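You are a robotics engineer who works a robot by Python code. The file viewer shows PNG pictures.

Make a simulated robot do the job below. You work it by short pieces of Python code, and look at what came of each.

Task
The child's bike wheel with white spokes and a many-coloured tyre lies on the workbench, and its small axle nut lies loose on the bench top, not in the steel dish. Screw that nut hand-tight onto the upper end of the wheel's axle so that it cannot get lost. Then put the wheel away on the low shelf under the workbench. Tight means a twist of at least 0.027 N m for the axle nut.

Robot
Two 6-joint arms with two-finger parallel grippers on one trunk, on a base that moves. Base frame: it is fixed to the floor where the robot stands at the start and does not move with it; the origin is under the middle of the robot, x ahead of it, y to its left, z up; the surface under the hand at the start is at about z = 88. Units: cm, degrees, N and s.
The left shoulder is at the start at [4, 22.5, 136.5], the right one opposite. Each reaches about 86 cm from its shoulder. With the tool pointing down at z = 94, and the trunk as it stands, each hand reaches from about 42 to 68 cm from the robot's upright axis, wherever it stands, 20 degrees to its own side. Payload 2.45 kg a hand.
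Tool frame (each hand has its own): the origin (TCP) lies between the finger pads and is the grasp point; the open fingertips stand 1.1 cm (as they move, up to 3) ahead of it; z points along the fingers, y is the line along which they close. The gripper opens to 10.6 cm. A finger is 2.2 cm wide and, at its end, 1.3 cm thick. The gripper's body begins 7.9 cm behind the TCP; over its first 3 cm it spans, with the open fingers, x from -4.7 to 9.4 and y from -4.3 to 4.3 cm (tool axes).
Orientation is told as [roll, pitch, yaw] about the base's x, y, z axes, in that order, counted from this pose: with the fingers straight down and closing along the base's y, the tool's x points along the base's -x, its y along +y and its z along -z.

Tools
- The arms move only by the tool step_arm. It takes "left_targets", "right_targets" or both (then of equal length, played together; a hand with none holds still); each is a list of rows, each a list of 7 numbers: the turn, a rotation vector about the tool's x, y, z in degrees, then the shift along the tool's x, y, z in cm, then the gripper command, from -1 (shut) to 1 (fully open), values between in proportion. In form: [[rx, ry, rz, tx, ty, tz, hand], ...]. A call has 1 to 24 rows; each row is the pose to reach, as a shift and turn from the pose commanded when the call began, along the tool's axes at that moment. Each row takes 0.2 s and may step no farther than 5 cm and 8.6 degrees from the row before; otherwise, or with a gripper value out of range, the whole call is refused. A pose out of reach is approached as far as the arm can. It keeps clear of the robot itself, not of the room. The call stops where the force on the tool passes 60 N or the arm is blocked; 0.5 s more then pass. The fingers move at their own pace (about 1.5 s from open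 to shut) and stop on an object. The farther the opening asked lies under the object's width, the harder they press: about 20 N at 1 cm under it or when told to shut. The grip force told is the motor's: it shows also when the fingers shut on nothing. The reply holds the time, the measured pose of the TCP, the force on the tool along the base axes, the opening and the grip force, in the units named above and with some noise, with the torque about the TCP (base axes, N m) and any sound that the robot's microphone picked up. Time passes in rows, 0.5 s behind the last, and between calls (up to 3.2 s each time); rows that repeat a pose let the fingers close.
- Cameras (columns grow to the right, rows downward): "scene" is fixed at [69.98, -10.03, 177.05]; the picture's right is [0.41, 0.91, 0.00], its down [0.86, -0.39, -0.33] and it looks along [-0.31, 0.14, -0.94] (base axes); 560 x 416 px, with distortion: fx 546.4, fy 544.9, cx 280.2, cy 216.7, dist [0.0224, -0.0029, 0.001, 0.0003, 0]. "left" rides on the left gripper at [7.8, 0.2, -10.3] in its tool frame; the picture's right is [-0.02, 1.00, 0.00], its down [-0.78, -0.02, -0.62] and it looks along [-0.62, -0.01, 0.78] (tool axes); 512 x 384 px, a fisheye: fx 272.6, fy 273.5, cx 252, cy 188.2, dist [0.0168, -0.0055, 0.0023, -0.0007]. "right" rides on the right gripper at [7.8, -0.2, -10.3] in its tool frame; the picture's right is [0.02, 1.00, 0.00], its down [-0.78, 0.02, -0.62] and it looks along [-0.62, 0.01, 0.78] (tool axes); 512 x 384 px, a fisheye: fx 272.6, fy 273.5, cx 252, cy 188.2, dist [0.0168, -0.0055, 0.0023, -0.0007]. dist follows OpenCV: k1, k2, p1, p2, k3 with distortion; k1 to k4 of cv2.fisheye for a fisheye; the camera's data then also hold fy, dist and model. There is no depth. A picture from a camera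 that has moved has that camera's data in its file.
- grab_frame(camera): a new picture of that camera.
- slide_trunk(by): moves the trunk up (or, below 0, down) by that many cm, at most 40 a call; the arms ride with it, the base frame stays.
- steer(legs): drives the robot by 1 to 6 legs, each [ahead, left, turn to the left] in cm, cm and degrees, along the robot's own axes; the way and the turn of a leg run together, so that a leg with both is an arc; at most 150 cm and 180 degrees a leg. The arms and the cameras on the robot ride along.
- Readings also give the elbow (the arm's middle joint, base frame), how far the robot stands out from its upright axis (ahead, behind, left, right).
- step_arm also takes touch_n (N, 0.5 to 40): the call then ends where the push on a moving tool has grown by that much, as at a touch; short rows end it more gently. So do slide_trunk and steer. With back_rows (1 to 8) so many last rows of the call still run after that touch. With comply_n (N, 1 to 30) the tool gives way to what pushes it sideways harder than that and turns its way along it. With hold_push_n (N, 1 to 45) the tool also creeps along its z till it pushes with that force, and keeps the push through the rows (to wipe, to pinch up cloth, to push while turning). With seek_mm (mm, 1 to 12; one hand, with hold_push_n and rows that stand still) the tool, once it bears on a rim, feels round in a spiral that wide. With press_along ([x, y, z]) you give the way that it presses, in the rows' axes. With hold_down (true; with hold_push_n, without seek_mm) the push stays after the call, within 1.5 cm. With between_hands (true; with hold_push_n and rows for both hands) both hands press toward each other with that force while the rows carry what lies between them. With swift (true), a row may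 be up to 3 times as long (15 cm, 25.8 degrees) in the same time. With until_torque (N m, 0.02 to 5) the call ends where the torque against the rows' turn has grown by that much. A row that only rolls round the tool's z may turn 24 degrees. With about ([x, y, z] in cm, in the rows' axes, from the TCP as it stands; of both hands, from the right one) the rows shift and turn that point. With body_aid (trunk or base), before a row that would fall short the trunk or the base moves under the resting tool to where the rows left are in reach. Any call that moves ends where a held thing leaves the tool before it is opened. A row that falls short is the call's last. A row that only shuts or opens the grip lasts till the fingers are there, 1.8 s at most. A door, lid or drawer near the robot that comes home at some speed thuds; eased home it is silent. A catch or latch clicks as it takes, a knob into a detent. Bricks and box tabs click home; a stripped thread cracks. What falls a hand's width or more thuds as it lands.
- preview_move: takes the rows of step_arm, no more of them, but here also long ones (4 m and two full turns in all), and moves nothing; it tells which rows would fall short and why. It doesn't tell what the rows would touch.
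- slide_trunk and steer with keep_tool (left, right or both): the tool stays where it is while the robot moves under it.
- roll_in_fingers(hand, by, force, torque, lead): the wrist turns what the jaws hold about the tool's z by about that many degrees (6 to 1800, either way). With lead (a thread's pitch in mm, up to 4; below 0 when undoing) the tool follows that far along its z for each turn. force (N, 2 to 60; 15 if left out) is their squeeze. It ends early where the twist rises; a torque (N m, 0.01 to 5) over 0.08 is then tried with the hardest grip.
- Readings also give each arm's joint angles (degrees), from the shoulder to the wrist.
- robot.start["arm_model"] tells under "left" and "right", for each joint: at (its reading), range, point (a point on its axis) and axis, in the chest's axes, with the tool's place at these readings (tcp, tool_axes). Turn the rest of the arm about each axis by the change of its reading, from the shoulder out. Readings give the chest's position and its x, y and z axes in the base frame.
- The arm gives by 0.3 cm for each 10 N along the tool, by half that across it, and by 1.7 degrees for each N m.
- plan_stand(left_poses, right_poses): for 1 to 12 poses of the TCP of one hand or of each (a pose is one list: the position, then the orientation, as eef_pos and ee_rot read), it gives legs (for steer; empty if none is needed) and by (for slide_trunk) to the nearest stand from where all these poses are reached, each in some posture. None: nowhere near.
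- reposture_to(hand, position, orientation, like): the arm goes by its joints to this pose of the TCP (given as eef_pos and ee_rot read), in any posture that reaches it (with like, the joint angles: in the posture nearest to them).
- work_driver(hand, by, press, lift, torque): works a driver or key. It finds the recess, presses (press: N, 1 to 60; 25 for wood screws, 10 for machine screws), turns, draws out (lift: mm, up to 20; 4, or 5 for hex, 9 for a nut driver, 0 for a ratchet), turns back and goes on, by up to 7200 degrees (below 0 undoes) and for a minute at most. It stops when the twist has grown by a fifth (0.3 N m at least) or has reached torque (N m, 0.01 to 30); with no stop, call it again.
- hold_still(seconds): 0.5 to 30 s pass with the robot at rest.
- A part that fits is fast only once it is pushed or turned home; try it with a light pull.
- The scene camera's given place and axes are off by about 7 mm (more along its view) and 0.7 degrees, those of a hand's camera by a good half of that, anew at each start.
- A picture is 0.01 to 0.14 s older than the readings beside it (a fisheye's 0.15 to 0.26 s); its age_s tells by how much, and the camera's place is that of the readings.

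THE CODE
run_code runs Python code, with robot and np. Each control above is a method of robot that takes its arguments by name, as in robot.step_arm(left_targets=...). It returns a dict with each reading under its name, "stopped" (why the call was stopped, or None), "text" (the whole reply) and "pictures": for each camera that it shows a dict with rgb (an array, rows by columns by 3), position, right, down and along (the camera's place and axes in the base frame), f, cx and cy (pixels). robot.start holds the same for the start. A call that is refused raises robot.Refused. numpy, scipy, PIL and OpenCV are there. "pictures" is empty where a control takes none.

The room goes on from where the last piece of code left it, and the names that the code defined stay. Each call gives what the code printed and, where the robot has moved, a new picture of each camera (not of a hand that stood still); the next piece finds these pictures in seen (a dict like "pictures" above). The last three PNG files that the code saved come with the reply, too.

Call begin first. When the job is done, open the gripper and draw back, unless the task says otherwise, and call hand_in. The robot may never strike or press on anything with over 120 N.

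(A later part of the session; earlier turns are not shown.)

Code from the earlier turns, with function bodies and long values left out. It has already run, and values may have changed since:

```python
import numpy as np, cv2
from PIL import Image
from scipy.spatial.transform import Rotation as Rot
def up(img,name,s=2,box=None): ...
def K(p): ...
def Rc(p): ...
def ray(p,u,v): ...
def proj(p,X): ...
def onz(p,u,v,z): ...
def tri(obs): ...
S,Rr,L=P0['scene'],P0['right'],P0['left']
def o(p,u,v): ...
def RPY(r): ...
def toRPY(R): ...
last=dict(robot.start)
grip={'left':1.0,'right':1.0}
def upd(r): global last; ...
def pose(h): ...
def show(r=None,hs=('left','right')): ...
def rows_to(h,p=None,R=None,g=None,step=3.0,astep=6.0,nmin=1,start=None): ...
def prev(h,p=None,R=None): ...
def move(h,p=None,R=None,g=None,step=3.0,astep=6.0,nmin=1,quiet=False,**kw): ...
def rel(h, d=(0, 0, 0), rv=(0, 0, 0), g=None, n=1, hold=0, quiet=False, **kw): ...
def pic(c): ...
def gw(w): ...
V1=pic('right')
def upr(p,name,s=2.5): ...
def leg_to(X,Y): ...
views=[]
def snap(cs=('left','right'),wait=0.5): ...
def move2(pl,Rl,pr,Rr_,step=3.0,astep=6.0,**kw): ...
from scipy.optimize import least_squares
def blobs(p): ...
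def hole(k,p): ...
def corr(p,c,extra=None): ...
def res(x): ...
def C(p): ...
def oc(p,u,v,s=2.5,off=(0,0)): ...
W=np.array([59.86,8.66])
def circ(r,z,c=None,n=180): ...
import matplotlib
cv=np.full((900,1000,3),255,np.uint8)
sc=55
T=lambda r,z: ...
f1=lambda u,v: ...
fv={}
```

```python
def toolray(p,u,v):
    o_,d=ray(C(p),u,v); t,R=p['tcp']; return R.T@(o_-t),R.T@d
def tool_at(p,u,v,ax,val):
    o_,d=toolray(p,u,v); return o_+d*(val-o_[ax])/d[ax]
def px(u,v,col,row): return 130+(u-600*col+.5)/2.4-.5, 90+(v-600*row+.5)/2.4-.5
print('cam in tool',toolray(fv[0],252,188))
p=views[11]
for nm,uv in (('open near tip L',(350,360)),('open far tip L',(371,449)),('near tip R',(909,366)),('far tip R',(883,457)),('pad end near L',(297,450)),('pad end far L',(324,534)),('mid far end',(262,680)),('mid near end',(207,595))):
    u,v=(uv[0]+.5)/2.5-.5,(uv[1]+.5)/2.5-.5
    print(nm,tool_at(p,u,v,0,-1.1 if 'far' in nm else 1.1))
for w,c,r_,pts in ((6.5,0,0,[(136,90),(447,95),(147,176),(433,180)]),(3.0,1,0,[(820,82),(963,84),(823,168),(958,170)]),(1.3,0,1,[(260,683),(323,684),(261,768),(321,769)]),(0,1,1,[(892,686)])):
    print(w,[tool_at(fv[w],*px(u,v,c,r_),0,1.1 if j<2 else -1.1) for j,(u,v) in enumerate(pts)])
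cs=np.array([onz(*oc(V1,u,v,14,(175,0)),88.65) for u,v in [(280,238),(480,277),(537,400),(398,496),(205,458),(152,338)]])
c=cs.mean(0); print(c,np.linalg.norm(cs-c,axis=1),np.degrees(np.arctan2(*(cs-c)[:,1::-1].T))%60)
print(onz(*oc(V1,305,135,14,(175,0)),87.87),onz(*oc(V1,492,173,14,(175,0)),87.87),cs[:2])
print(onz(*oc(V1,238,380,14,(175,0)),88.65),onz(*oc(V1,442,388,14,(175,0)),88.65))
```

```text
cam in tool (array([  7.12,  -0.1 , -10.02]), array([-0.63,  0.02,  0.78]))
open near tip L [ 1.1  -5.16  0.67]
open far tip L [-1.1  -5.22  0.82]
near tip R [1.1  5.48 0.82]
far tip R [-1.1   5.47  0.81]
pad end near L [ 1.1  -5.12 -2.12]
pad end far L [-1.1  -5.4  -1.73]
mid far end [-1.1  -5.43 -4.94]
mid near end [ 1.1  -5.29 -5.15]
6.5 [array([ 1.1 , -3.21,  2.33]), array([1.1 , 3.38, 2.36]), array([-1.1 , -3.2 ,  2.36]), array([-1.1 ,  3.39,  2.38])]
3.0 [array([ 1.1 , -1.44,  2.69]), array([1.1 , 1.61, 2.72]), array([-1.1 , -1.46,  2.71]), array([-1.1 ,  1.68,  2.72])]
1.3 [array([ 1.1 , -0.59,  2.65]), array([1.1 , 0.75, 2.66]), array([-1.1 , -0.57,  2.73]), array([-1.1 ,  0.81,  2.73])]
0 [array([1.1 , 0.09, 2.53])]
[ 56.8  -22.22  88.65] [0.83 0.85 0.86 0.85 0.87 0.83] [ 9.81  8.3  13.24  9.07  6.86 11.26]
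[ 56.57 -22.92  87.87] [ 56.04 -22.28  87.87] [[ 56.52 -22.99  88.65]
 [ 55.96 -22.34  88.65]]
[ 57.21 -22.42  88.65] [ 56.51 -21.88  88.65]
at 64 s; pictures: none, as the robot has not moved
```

```python
AM=robot.start['arm_model']
def fk(h,q):
    m=AM[h]; R=np.eye(3); t=np.zeros(3); pts=[]
    for i in range(7):
        pnt=np.array(m['point'][i]); ax=np.array(m['axis'][i]); pts.append(R@pnt+t)
        if np.linalg.norm(ax)>0.5:
            Ri=Rot.from_rotvec(ax/np.linalg.norm(ax)*(q[i]-m['at'][i]),degrees=True).as_matrix()
            t=R@(pnt-Ri@pnt)+t; R=R@Ri
    return R@np.array(m['tcp'])+t,R@np.array(m['tool_axes']).T,np.array(pts)
def chest(): return np.array(last['chest position']),np.array(last['chest axes']).T
def ik(h,p,R,q0=None,ch=None):
    cp,cR=ch or chest(); pl=cR.T@(np.array(p)-cp); Rl=cR.T@R
    q0=np.array(last[h+'_joint angles'] if q0 is None else q0,float); idx=[0,1,3,4,5,6]
    rg=np.array(AM[h]['range'])[idx]
    def f(x):
        q=np.zeros(7);q[idx]=x;a,b,_=fk(h,q)
        return np.r_[a-pl,Rot.from_matrix(Rl.T@b).as_rotvec(degrees=True)*0.3]
    s=least_squares(f,np.clip(q0[idx],rg[:,0]+.01,rg[:,1]-.01),bounds=(rg[:,0],rg[:,1]))
    q=np.zeros(7);q[idx]=s.x
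    return q,float(np.linalg.norm(s.fun)),fk(h,q)[2]@cR.T+cp
def Rside(az,tilt,side=1):
    a,t=np.radians([az,tilt]); z=np.array([np.cos(a)*np.cos(t),np.sin(a)*np.cos(t),-np.sin(t)])
    x=side*np.array([np.sin(a),-np.cos(a),0]); return np.array([x,np.cross(z,x),z]).T
def path_ik(h,p1,R1,n=8,start=None,q0=None,ch=None):
    p0,Rs=start or pose(h); rv=Rot.from_matrix(Rs.T@R1).as_rotvec(); q=q0
    for i in range(1,n+1):
        q,e,pts=ik(h,p0+(np.array(p1)-p0)*i/n,Rs@Rot.from_rotvec(rv*i/n).as_matrix(),q,ch)
        print('  ',q,round(e,2),'elbow',pts[3],'wrist',pts[5])
    return q
cp,cR=chest(); a,b,_=fk('left',last['left_joint angles']); print(cR@a+cp,last['left_eef_pos'],toRPY(cR@b))
AZ=-36
for side in (1,-1):
    RL=Rside(AZ,5,side); G=np.r_[W,94.15]-12.4*np.r_[np.cos(np.radians(AZ)),np.sin(np.radians(AZ)),0]
    pg=G-0.6*RL[:,2]; pre=pg-8*RL[:,2]
    print(side,pg,pre,toRPY(RL))
    q=path_ik('left',pre+[0,4,12],RL,5,start=(np.array([48,40,110.]),pose('left')[1]))
    path_ik('left',pg,RL,2,start=(pre+[0,4,12],RL),q0=q)
```

```text
[48.   39.94 98.05] [47.93, 39.94, 98.09] [-0.07  9.81  9.24]
1 [49.34 16.3  94.2 ] [42.9  20.98 94.9 ] [-85.   0.  54.]
   [127.74   4.45   0.    91.2   21.32 -39.87 -12.66] 0.0 elbow [ 25.33  39.59 153.73] wrist [ 46.19  43.02 130.21]
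   [129.04  10.14   0.   103.68  57.81 -31.02 -45.05] 0.0 elbow [ 24.12  42.64 154.09] wrist [ 40.29  44.35 126.97]
   [125.13  14.01   0.   113.12  98.33 -40.09 -83.29] 0.0 elbow [ 24.56  44.88 151.96] wrist [ 34.51  44.08 121.95]
   [115.31  11.79   0.   117.91 119.05 -64.94 -99.62] 0.0 elbow [ 27.25  44.06 147.16] wrist [ 29.39  41.89 115.68]
   [ 101.84    1.72    0.    116.67  133.5   -94.99 -101.  ] 0.0 elbow [ 30.46  38.82 139.99] wrist [ 25.41  37.69 108.79]
   [ 91.27  -8.14   0.   101.22 143.36 -93.11 -95.82] 0.0 elbow [ 31.14  33.28 133.97] wrist [ 28.63  33.34 102.44]
   [ 79.69 -12.92   0.    81.77 148.14 -85.34 -92.94] 0.0 elbow [ 29.96  30.4  127.64] wrist [31.85 29.   96.1 ]
-1 [49.34 16.3  94.2 ] [42.9  20.98 94.9 ] [  85.   -0. -126.]
   [133.35 -11.33   0.   102.59   0.01 -19.25 -12.18] 0.0 elbow [ 24.5   30.44 155.97] wrist [ 42.88  34.09 130.49]
   [135.57 -22.8    0.   120.91  -4.34  19.56 -18.19] 0.0 elbow [ 23.36  23.98 155.57] wrist [ 34.01  30.97 126.62]
   [126.05 -23.     0.   129.61  -0.81  59.55 -42.62] 0.15 elbow [ 26.18  24.31 151.45] wrist [ 27.25  31.5  120.67]
   [111.54 -10.05   0.   127.21 -16.88  88.42 -73.91] 0.0 elbow [ 29.96  32.01 145.23] wrist [ 24.18  34.05 114.2 ]
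   [ 101.84    1.75    0.    116.65  -46.52   94.97 -101.  ] 0.0 elbow [ 30.45  38.84 139.99] wrist [ 25.41  37.7  108.79]
   [ 91.26  -8.12   0.   101.2  -36.66  93.1  -95.81] 0.0 elbow [ 31.14  33.29 133.97] wrist [ 28.64  33.35 102.44]
   [ 79.68 -12.9    0.    81.75 -31.87  85.33 -92.93] 0.0 elbow [ 29.96  30.41 127.63] wrist [31.86 29.01 96.09]
at 64 s; pictures: none, as the robot has not moved
```

```python
RL=Rside(AZ,5,1); G=np.r_[W,94.15]-12.4*np.r_[np.cos(np.radians(AZ)),np.sin(np.radians(AZ)),0]
pg=G-0.6*RL[:,2]; pre=pg-8*RL[:,2]
move('left',[48,40.7,108],[0,0,9])
move('left',[50,41,108],[0,-60,9],g=gw(6.0))
q=path_ik('left',pre+[0,6,12],RL,5)
```

```text
t 65.9 stopped: None
  left [48.01, 40.69, 107.86] [0.0, 0.2, 8.6] F [-1.1, -0.1, 0.3] T [0.01, -0.01, -0.03] w 10.63 gf 0.1 q [124.8, 0.2, 0.0, 86.5, -0.2, -38.5, -0.2]
t 68.7 stopped: None
  left [50.04, 40.94, 108.1] [-0.4, -60.0, 9.3] F [-0.7, -0.3, -0.5] T [-0.01, 0.01, 0.05] w 6.01 gf 0.0 q [120.6, 0.1, 0.0, 119.1, 0.0, 58.5, 0.2]
   [121.27   4.4    0.   121.58 -14.5   58.67  17.82] 0.0 elbow [ 27.06  39.83 150.54] wrist [ 30.06  39.21 119.06]
   [119.48   8.51   0.   122.36 -28.38  62.14  34.58] 0.0 elbow [ 26.9   42.15 149.49] wrist [ 28.76  40.29 117.97]
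   [115.43  10.9    0.   121.61 -40.02  69.08  50.34] 0.0 elbow [ 27.35  43.57 147.27] wrist [ 27.57  40.93 115.76]
   [109.4   10.45   0.   119.43 -47.89  79.55  64.85] 0.0 elbow [ 28.41  43.48 144.06] wrist [ 26.46  40.81 112.61]
   [102.01   7.     0.   115.92 -51.28  92.61  78.15] 0.0 elbow [ 29.73  41.73 140.05] wrist [ 25.41  39.69 108.79]
at 69 s; pictures: scene, left
```

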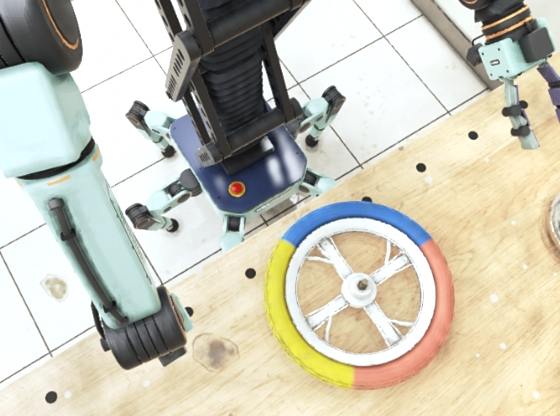

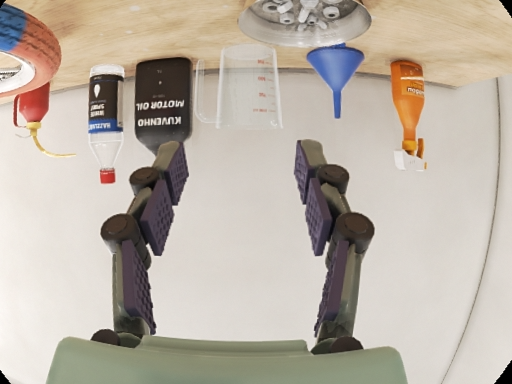

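```python
move('left',pre+[0,6,12],RL)
move('left',pre+[0,0,3],RL,step=2)
move('right',[52,-20,104],[0,0,30],g=1.0)
move('right',[52,-18,99],[0,-35,70])
move('left',pre,RL,step=1,touch_n=5)
v=snap(); up(np.rot90(v['left']['rgb'],-1),'a.png',2.2); up(v['right'],'b.png',2.5)
```

```text
t 72.2 stopped: None
  left [42.82, 27.02, 106.88] [-85.0, -0.3, 54.3] F [0.5, 0.8, -0.3] T [0.02, 0.01, -0.01] w 6.01 gf 0.0 q [101.7, 6.8, 0.0, 115.8, -50.8, 93.0, 77.8]
t 73.8 stopped: None
  left [42.99, 20.84, 97.94] [-85.0, 0.3, 54.2] F [-0.1, -0.1, -0.2] T [-0.01, 0.03, 0.01] w 6.01 gf 0.0 q [85.7, -6.9, 0.0, 100.6, -37.9, 96.4, 80.8]
t 75.2 stopped: None
  right [51.92, -20.03, 104.16] [0.4, -0.2, 30.5] F [0.0, -0.4, -0.6] T [0.0, -0.02, 0.01] w 9.29 gf 0.1 q [125.7, 27.4, 0.0, 92.9, -28.6, -33.2, -19.9]
t 77.6 stopped: None
  right [51.98, -17.93, 98.78] [0.1, -35.0, 69.7] F [0.2, -0.3, 1.0] T [-0.02, 0.0, -0.03] w 10.59 gf 0.1 q [115.0, 42.0, 0.0, 88.5, 36.0, -31.9, -131.7]
t 79.2 stopped: None
  left [42.83, 21.03, 94.93] [-85.3, -0.3, 53.7] F [-0.1, 0.2, 0.3] T [-0.03, 0.01, 0.04] w 6.01 gf 0.1 q [80.5, -5.4, 0.0, 94.5, -39.8, 95.5, 80.1]
at 80 s; pictures: scene, right, left, a.png, b.png
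```

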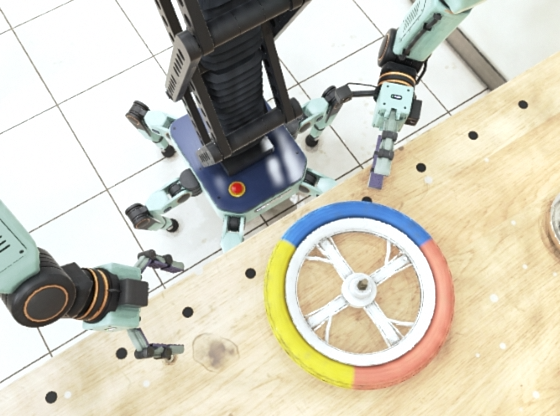

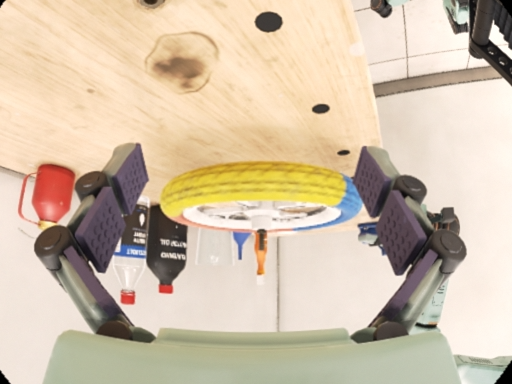

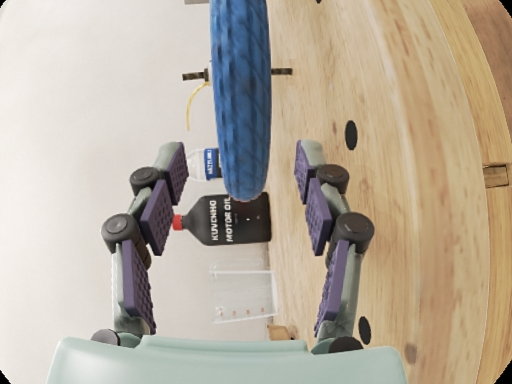

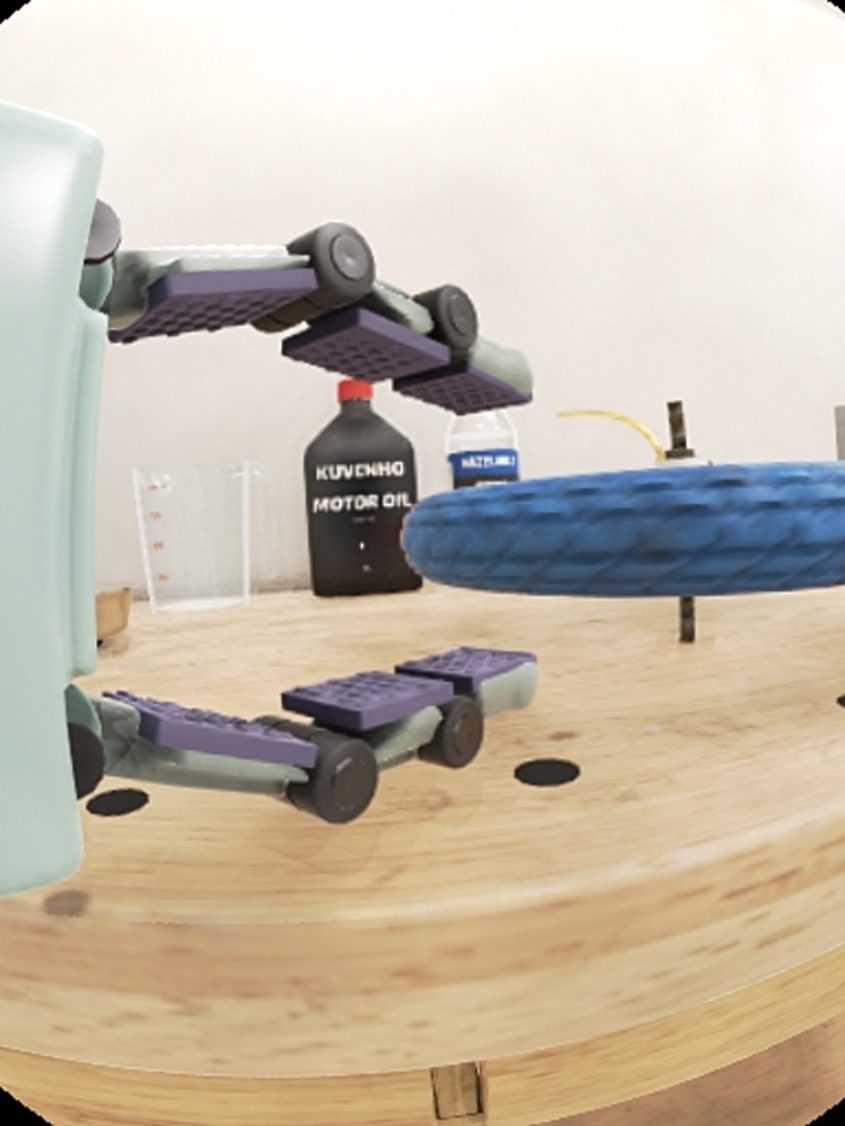

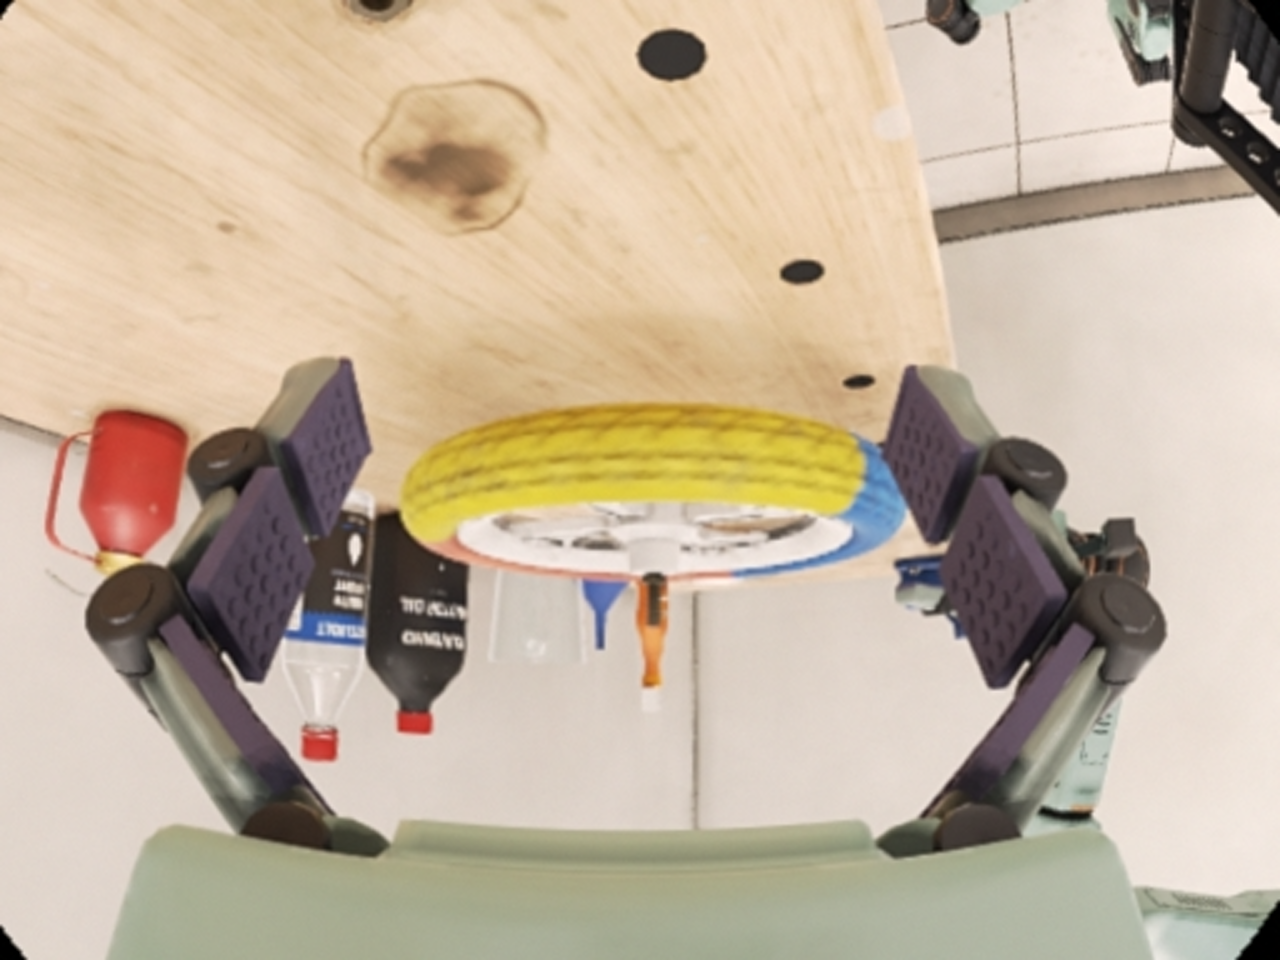

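```python
LV0=v['left']; RV0=v['right']
def overlay(p,sets,name,s=3,box=None,rot=0):
    img=p['rgb']; x0,y0=0,0
    if box: x0,y0,x1,y1=box; img=img[y0:y1,x0:x1]
    im=cv2.resize(np.ascontiguousarray(img),None,fx=s,fy=s,interpolation=cv2.INTER_CUBIC)
    for X,col in sets:
        for u,v_ in proj(C(p),X):
            cv2.circle(im,(int(round((u-x0+.5)*s-.5)),int(round((v_-y0+.5)*s-.5))),1,col,-1)
    Image.fromarray(np.ascontiguousarray(np.rot90(im,rot))).save(name)
def z_at_r(p,u,v,r,c=None):
    c=W if c is None else c
    o_,d=ray(C(p),u,v); t=np.linspace(1,60,6000); X=o_+t[:,None]*d; rr=np.hypot(*(X[:,:2]-c).T)
    i=np.argmax(rr<r); return X[i]
im=LV0['rgb'].astype(float)
for row in (60,100,130,150):
    b=(im[row,:,2]-im[row,:,0]); idx=[i for i in range(200,290) if b[i]>5]
    print(row,idx[0],idx[-1],z_at_r(LV0,idx[0]-.5,row,12.7),z_at_r(LV0,idx[-1]+.5,row,12.7))
print(proj(C(LV0),[[*W,87.9],[*W,100.4]]))
rows=[[0,0,0,0,0,float(z),grip['left']] for z in np.linspace(1,8,8)]
r=upd(robot.step_arm(left_targets=rows,touch_n=3)); show(r,('left',)); print(pg)
v=snap(); up(np.rot90(v['left']['rgb'],-1),'a.png',2.2)
```

```text
60 210 269 [47.71 12.34 96.5 ] [47.76 12.52 92.33]
100 213 270 [48.85 14.98 96.46] [48.95 15.16 92.31]
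130 216 269 [50.23 16.93 96.43] [50.4  17.13 92.34]
150 203 268 [51.52 18.24 97.64] [51.86 18.52 92.33]
[[292.12  72.04]
 [184.54  77.06]]
t 83.5 stopped: None
  left [49.18, 16.34, 94.49] [-85.3, -0.1, 53.6] F [-0.4, 0.2, -0.7] T [0.03, -0.01, 0.0] w 6.01 gf 0.0 q [79.8, -12.7, 0.0, 82.0, -32.4, 85.7, 86.9]
[49.34 16.3  94.2 ]
at 84 s; pictures: scene, left, a.png
```

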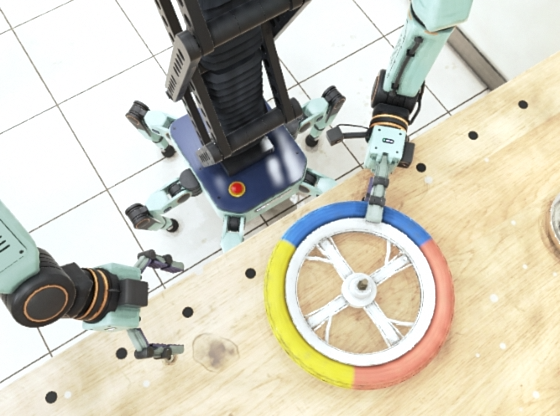

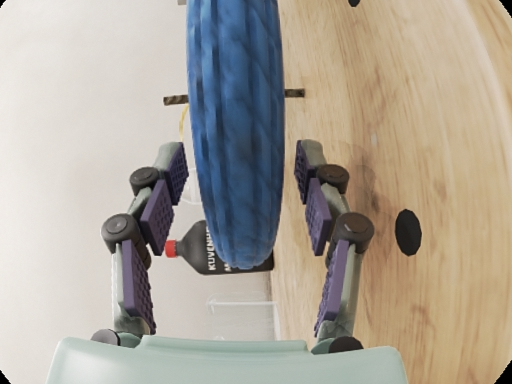

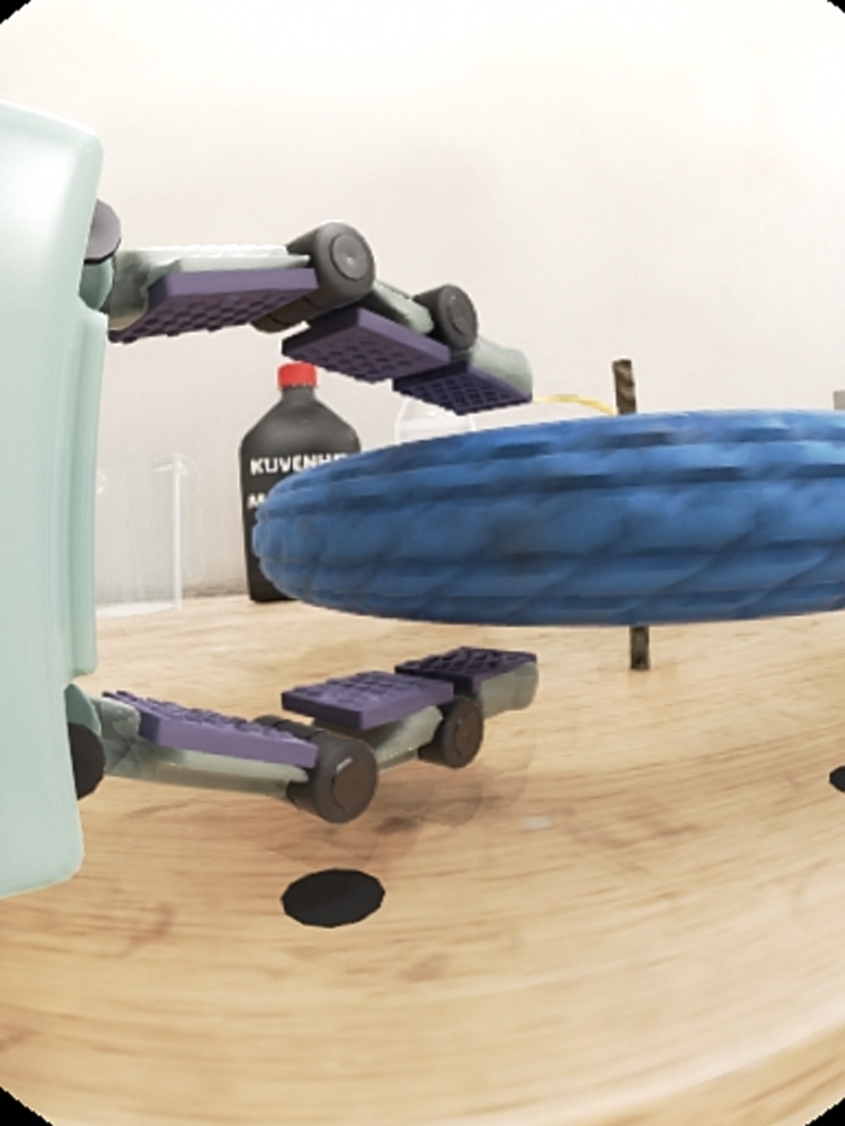

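```python
LV1=v['left']
rows=[[0,0,0,0,0,0.25,gw(w)] for w in (6.0,5.6,5.2,4.8,4.5,4.2,3.9,3.5,3.0)]+[[0,0,0,0,0,0.25,-1]]*3
grip['left']=-1
r=upd(robot.step_arm(left_targets=rows)); show(r,('left',))
r=upd(robot.hold_still(seconds=1.5)); print(r['left_mean force']); show(r,('left',))
v=snap(wait=0); up(np.rot90(v['left']['rgb'],-1),'a.png',2.2); up(v['right'],'b.png',5,(150,130,380,280))
```

```text
t 86.7 stopped: None
  left [49.39, 16.26, 94.33] [-85.2, -0.3, 53.7] F [-0.9, 0.7, -0.8] T [0.02, 0.01, 0.0] w 3.93 gf 19.3 q [79.8, -12.9, 0.0, 81.6, -32.2, 85.4, 87.0]
[-0.26, 0.06, -0.05]
t 88.2 stopped: None
  left [49.39, 16.27, 94.33] [-85.3, -0.2, 53.6] F [0.0, -0.5, 0.7] T [0.01, 0.01, -0.01] w 3.93 gf 19.9 q [79.8, -12.9, 0.0, 81.6, -32.2, 85.4, 87.0]
at 88 s; pictures: scene, left, a.png, b.png
```

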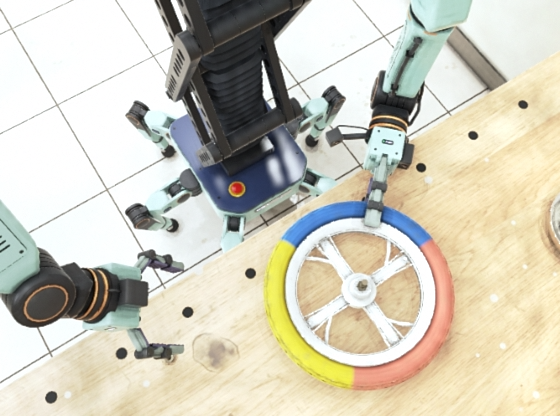

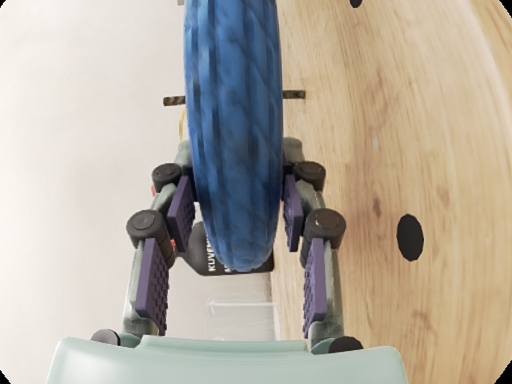

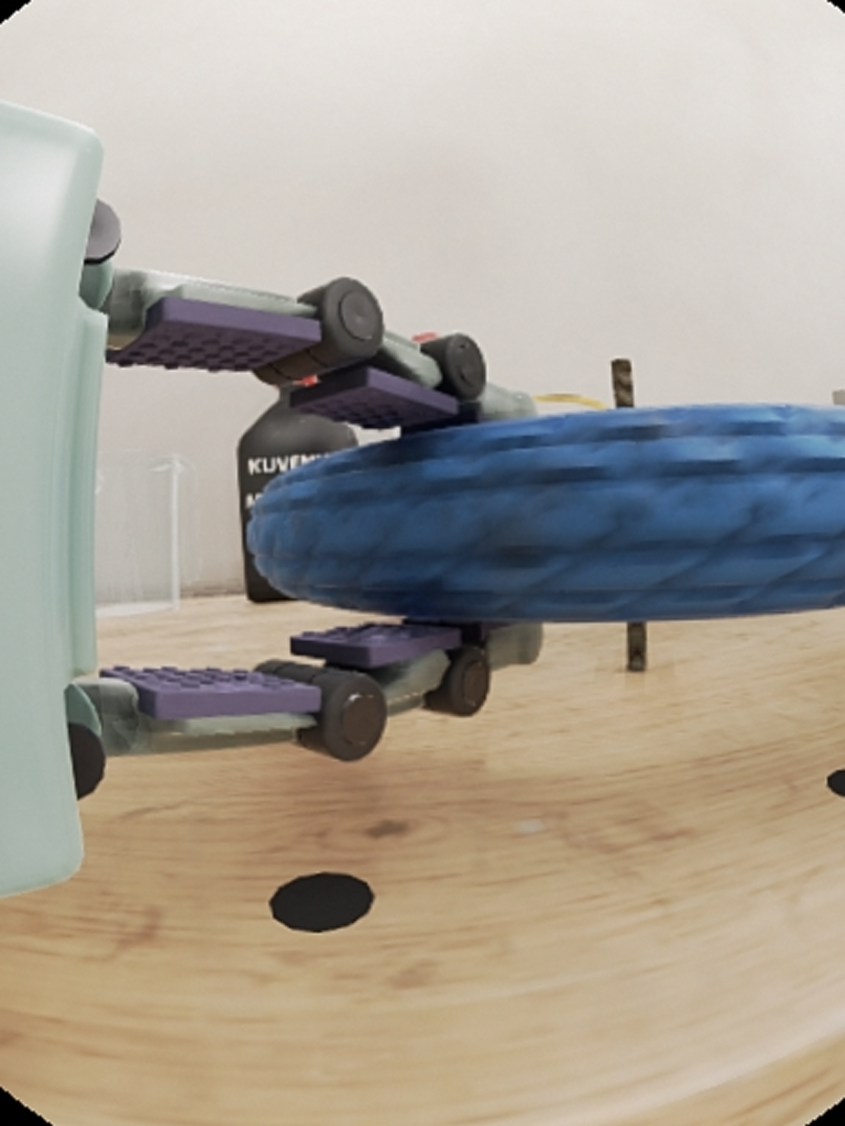

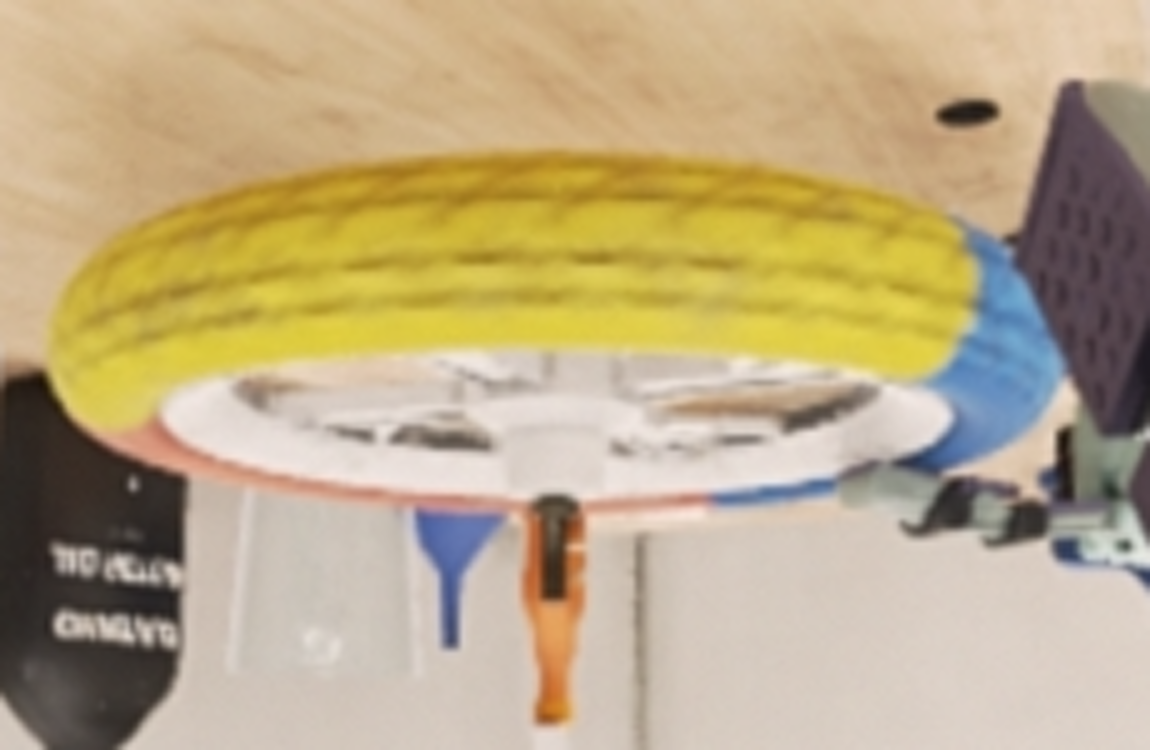

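```python
LV2=v['left']
move('right',[53,-17,108],[0,-10,45])
move('right',[59.86,8.66,107],[0,0,9])
move('right',[59.86,8.66,104],[0,0,9],step=1.5); T1=snap(('right',))['right']
move('right',[59.86,8.66,104],[0,0,80]); T2=snap(('right',))['right']
move('right',[59.86,8.66,104],[0,0,-40]); T3=snap(('right',))['right']
ims=[]
for p in (T1,T2,T3):
    u,v_=proj(C(p),[*W,100.4])[0]; print(u,v_)
    ims.append(p['rgb'][100:200,225:280])
up(np.hstack(ims),'a.png',8)
```

```text
t 90.0 stopped: None
  right [52.9, -16.95, 108.08] [-0.4, -9.9, 45.1] F [-0.7, 0.0, 0.0] T [0.03, -0.02, 0.0] w 10.59 gf 0.0 q [133.3, 28.9, 0.0, 99.4, -25.4, -26.7, -36.7]
t 93.0 stopped: None
  right [60.05, 8.61, 107.1] [0.2, 0.1, 9.1] F [-0.2, -0.2, -0.3] T [-0.02, -0.03, 0.02] w 10.59 gf 0.1 q [111.5, -12.9, 0.0, 58.0, 6.0, -53.3, 8.2]
t 94.0 stopped: None
  right [59.9, 8.69, 103.77] [0.1, 0.2, 9.1] F [1.0, -0.5, 0.0] T [-0.05, 0.0, 0.02] w 10.59 gf 0.1 q [107.7, -12.9, 0.0, 56.6, 5.2, -50.9, 8.9]
t 97.3 stopped: None
  right [59.79, 8.78, 104.05] [-0.1, -0.1, 79.8] F [-0.5, -0.7, -0.2] T [-0.01, 0.02, 0.0] w 10.59 gf 0.1 q [108.5, -13.0, 0.0, 57.7, 5.3, -50.2, -62.0]
t 102.3 stopped: None
  right [59.94, 8.58, 104.02] [0.2, -0.1, -40.3] F [0.0, -0.3, 0.1] T [0.02, -0.04, -0.03] w 10.59 gf 0.1 q [108.2, -12.8, 0.0, 57.3, 5.1, -50.3, 57.9]
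249.8235860896378 136.61532615813906
251.31556722168682 133.5531985344661
253.05866301884714 133.68121612479064
at 103 s; pictures: scene, right, a.png
```

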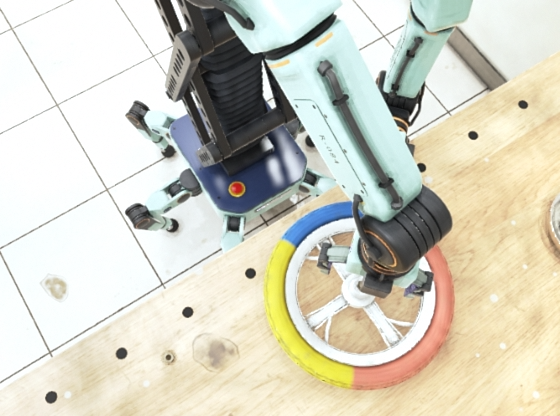

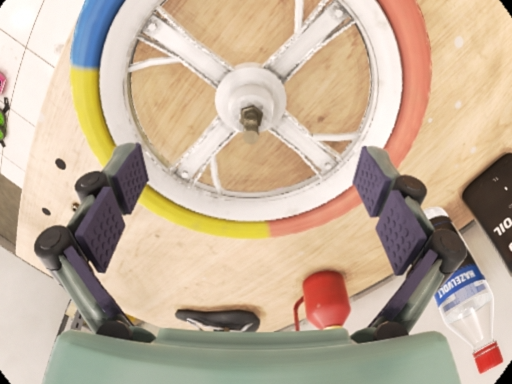

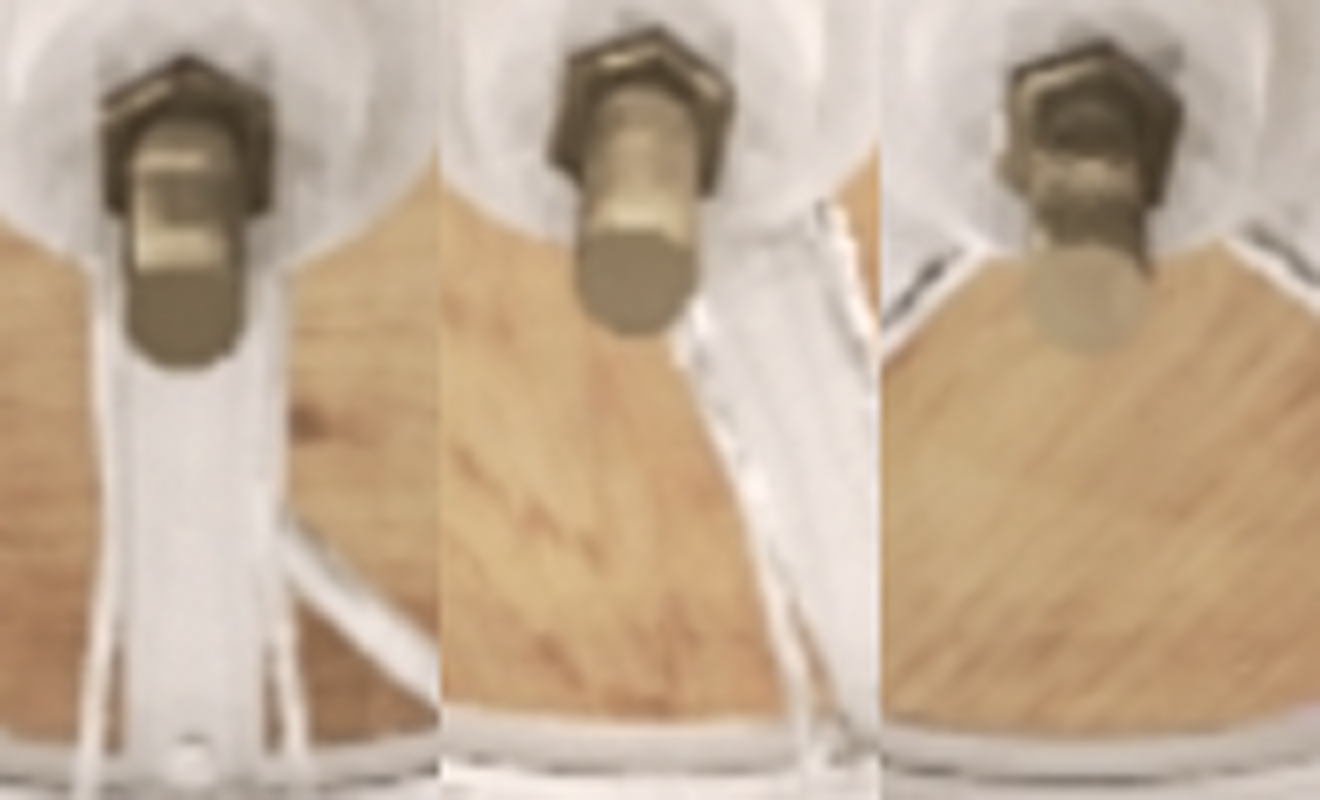

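```python
AT,e=tri([oc(T1,184,317,8,(225,100)),oc(T2,196,281,8,(225,100)),oc(T3,207,300,8,(225,100))]); print('axle top',AT,e)
print('with left',tri([oc(T1,184,317,8,(225,100)),oc(T2,196,281,8,(225,100)),oc(T3,207,300,8,(225,100)),(C(LV2),163.5,101.5)]))
print('lock nut',tri([oc(T1,186,160,8,(225,100)),oc(T2,200,128,8,(225,100)),oc(T3,211,142,8,(225,100))]))
NUT=np.array([56.82,-22.21,88.65])
move('right',[59.86,8.66,108],[0,0,-10])
move('right',[56.82,-22.21,106],[0,0,9.8],g=gw(3.0))
move('right',[56.82,-22.21,94.0],[0,0,9.8],step=2)
N1=snap(('right',))['right']; overlay(N1,[(circ(0.85,88.65,NUT,24),(255,0,0))],'a.png',10,(205,80,305,180))
```

```text
axle top [ 59.9    8.53 100.68] [0.01, 0.08, 0.08]
with left (array([ 59.89,   8.5 , 100.67]), [0.04, 0.1, 0.06, 0.09])
lock nut (array([59.91,  8.55, 98.05]), [0.01, 0.07, 0.06])
t 104.5 stopped: None
  right [59.78, 8.71, 108.14] [-0.1, -0.1, -9.6] F [0.0, 0.0, 0.1] T [0.03, -0.01, 0.01] w 10.59 gf 0.1 q [113.5, -13.3, 0.0, 59.9, 6.5, -53.3, 26.8]
t 107.2 stopped: None
  right [56.83, -22.39, 106.01] [-0.2, 0.1, 9.5] F [-1.5, 0.3, 0.5] T [-0.02, -0.01, 0.0] w 3.01 gf 0.1 q [121.9, 26.5, 0.0, 79.1, -20.9, -42.0, -7.8]
t 109.1 stopped: None
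  right [56.75, -22.12, 94.0] [0.0, 0.1, 10.0] F [-0.4, 0.1, -0.5] T [-0.01, 0.03, -0.01] w 3.01 gf 0.0 q [102.9, 22.8, 0.0, 68.1, -8.8, -34.2, -16.2]
at 110 s; pictures: scene, right, a.png
```

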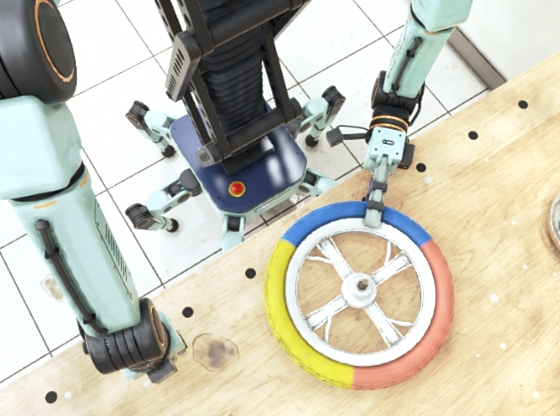

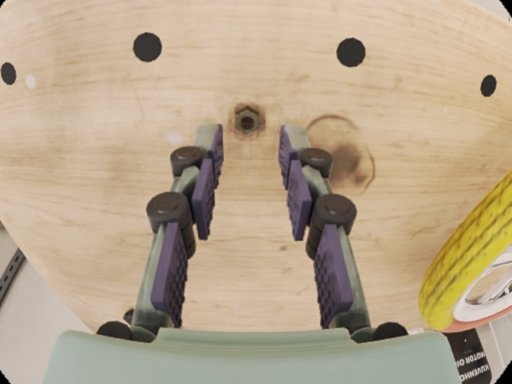

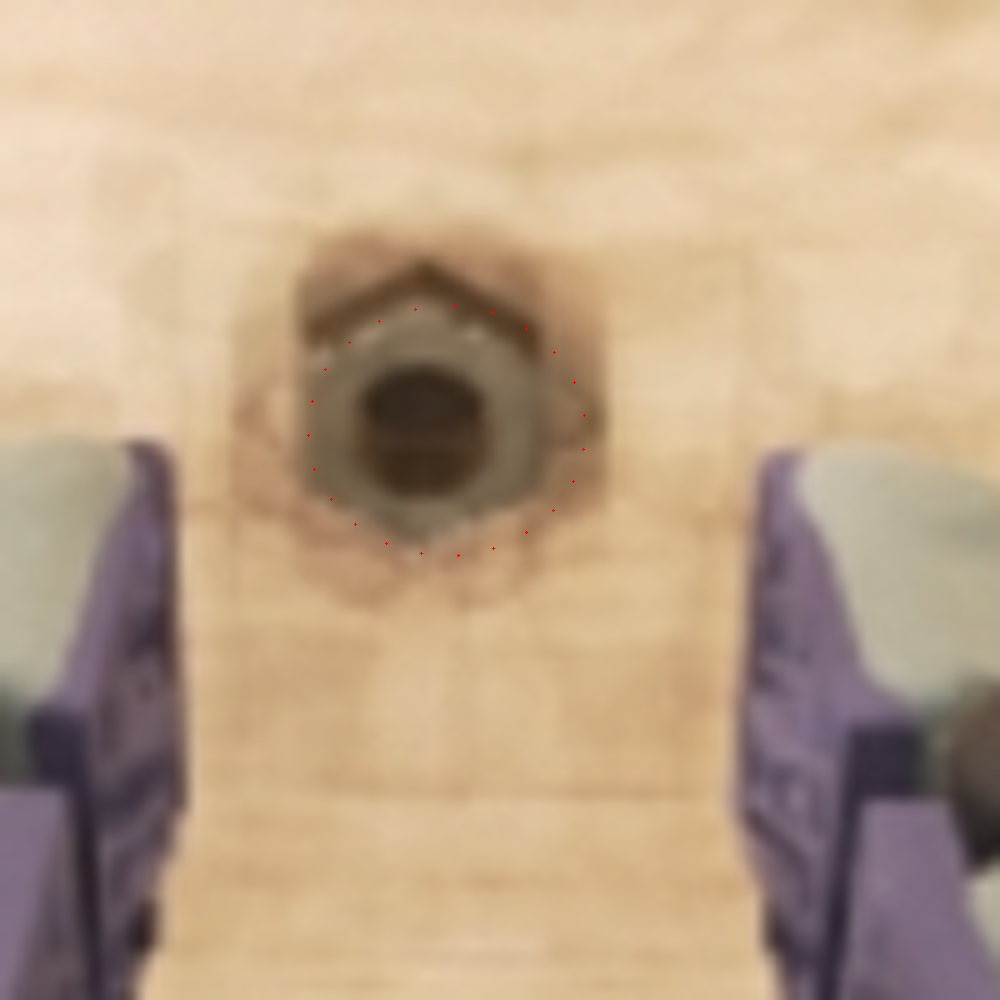

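```python
print(tool_at(N1,246.7,122.5,2,last['right_eef_pos'][2]-88.65))
def trel(h,t=(0,0,0),rv=(0,0,0),g=None,n=1,hold=0,quiet=False,**kw):
    if g is not None: grip[h]=g
    t=np.array(t,float); w=np.array(rv,float)
    rows=[list(map(float,np.r_[w*i/n,t*i/n,grip[h]])) for i in range(1,n+1)]
    rows+=[rows[-1]]*hold
    r=upd(robot.step_arm(**{h+'_targets':rows},**kw))
    if not quiet: show(r,(h,))
    return r
trel('right',(0,-0.25,2.3),n=3,hold=2)
N2=snap(('right',))['right']; print(tool_at(N2,*proj(C(N2),NUT)[0],2,last['right_eef_pos'][2]-88.65))
r=trel('right',(0,0,1.4),n=14,touch_n=3); print(r['text'])
r=upd(robot.hold_still(seconds=1)); print(r['right_mean force'],r['right_eef_pos'])
N3=snap(('right',),0)['right']; up(np.hstack([p['rgb'][100:190,210:295] for p in (N2,N3)]),'a.png',8)
```

```text
[-0.04 -0.24  5.36]
t 110.9 stopped: None
  right [56.61, -22.25, 91.6] [0.0, 0.1, 10.0] F [-0.2, 0.1, -0.3] T [0.01, -0.03, -0.01] w 3.01 gf 0.1 q [98.6, 22.3, 0.0, 64.6, -5.8, -33.6, -18.4]
[-0.22  0.01  2.96]
t 113.8 stopped: stopped in row 10 (right hand): the force on the tool changed by as much as was asked; the commanded pose now lies on the row's line, as far along as the tool got
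  right [56.8, -22.26, 91.02] [0.0, 0.1, 10.0] F [0.6, -0.1, -0.3] T [-0.02, -0.03, 0.03] w 3.01 gf 0.1 q [97.5, 22.1, 0.0, 63.7, -5.0, -33.5, -18.8]
time: 113.8
left_eef_pos: [49.28, 16.27, 94.28]
left_ee_rot: [-85.3, 0.0, 53.5]
left_wrist_force: [-0.6, 0.1, 0.6]
left_ft_torque: [-0.07, 0.06, -0.09]
left_width: 3.93
left_finger_force: 19.9
left_joint angles: [79.7, -12.7, 0.0, 81.4, -32.5, 85.2, 87.1]
left_elbow: [30.23, 30.42, 127.87]
right_eef_pos: [56.8, -22.26, 91.02]
right_ee_rot: [0.0, 0.1, 10.0]
right_wrist_force: [0.6, -0.1, -0.3]
right_ft_torque: [-0.02, -0.03, 0.03]
right_width: 3.01
right_finger_force: 0.1
right_joint angles: [97.5, 22.1, 0.0, 63.7, -5.0, -33.5, -18.8]
right_elbow: [37.04, -18.94, 137.25]
right joints allow a turn about the tool's z of: [190.0, -150.0]
trunk travel left (down, up): [-47.5, 3.0]
robot x, y, heading: [-2.15, 9.83, 9.1]
stands out: [58.4, 33.8, 39.0, 45.8]
chest position: [-2.12, 10.02, 136.29]
chest axes: [[0.9881, 0.154, 0.0], [-0.154, 0.9881, 0.0], [0.0, 0.0, 1.0]]
stopped in row 10 (right hand): the force on the tool changed by as much as was asked; the commanded pose now lies on the row's line, as far along as the tool got
[0.13, -0.15, 0.36] [56.79, -22.28, 91.02]
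at 115 s; pictures: scene, right, a.png
```

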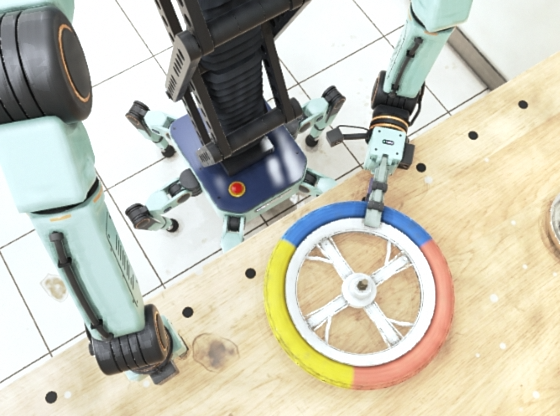

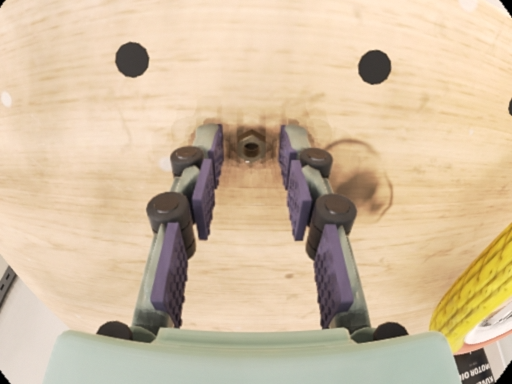

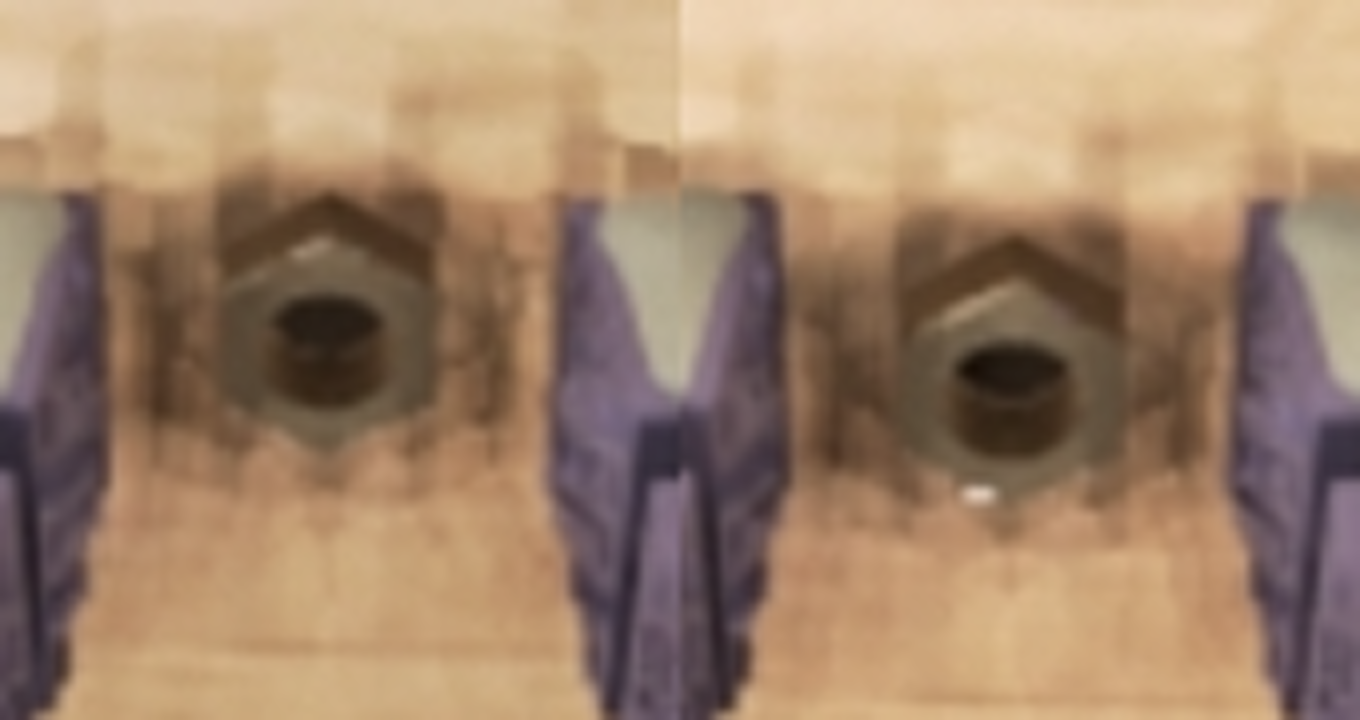

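```python
trel('right',(0,0,-0.3),n=1,hold=2)
Q=[]
Q.append(snap(('right',))['right'])
trel('right',(0,0,0),(0,0,60),n=5,hold=2); Q.append(snap(('right',))['right'])
trel('right',(0,0,0),(0,0,-120),n=10,hold=2); Q.append(snap(('right',))['right'])
trel('right',(0,0,0),(0,0,60),n=5,hold=2); Q.append(snap(('right',))['right'])
Q.append(snap(('right',),2)['right']);Q.append(snap(('right',),2)['right'])
def grid(ims,n): return np.vstack([np.hstack(ims[i:i+n]) for i in range(0,len(ims),n)])
up(grid([p['rgb'][120:170,227:277] for p in Q],3),'a.png',9)
for p in Q: print(p['tcp'][0])
```

```text
t 115.4 stopped: None
  right [56.79, -22.4, 91.3] [0.0, 0.1, 10.0] F [0.3, 0.3, -0.7] T [0.0, 0.01, 0.02] w 3.01 gf 0.1 q [97.9, 22.2, 0.0, 64.1, -5.3, -33.5, -18.7]
t 117.4 stopped: None
  right [56.77, -22.41, 91.31] [0.0, 0.1, -50.4] F [-0.7, 0.0, 0.2] T [-0.01, -0.03, 0.02] w 3.01 gf 0.2 q [98.0, 22.2, 0.0, 64.3, -5.4, -33.3, 41.7]
t 120.5 stopped: None
  right [56.69, -22.34, 91.18] [0.1, -0.1, 70.2] F [0.9, 0.8, 0.1] T [-0.01, 0.03, 0.0] w 3.01 gf 0.1 q [98.2, 22.3, 0.0, 64.3, -5.6, -33.5, -78.6]
t 122.5 stopped: None
  right [56.69, -22.31, 91.15] [0.1, 0.0, 9.8] F [0.5, -0.2, 0.4] T [0.01, -0.02, 0.01] w 3.01 gf 0.1 q [98.2, 22.3, 0.0, 64.5, -5.5, -33.2, -18.4]
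[ 56.82 -22.41  91.31]
[ 56.77 -22.4   91.31]
[ 56.7  -22.34  91.17]
[ 56.68 -22.32  91.15]
[ 56.68 -22.32  91.15]
[ 56.68 -22.32  91.15]
at 127 s; pictures: scene, a.png
```

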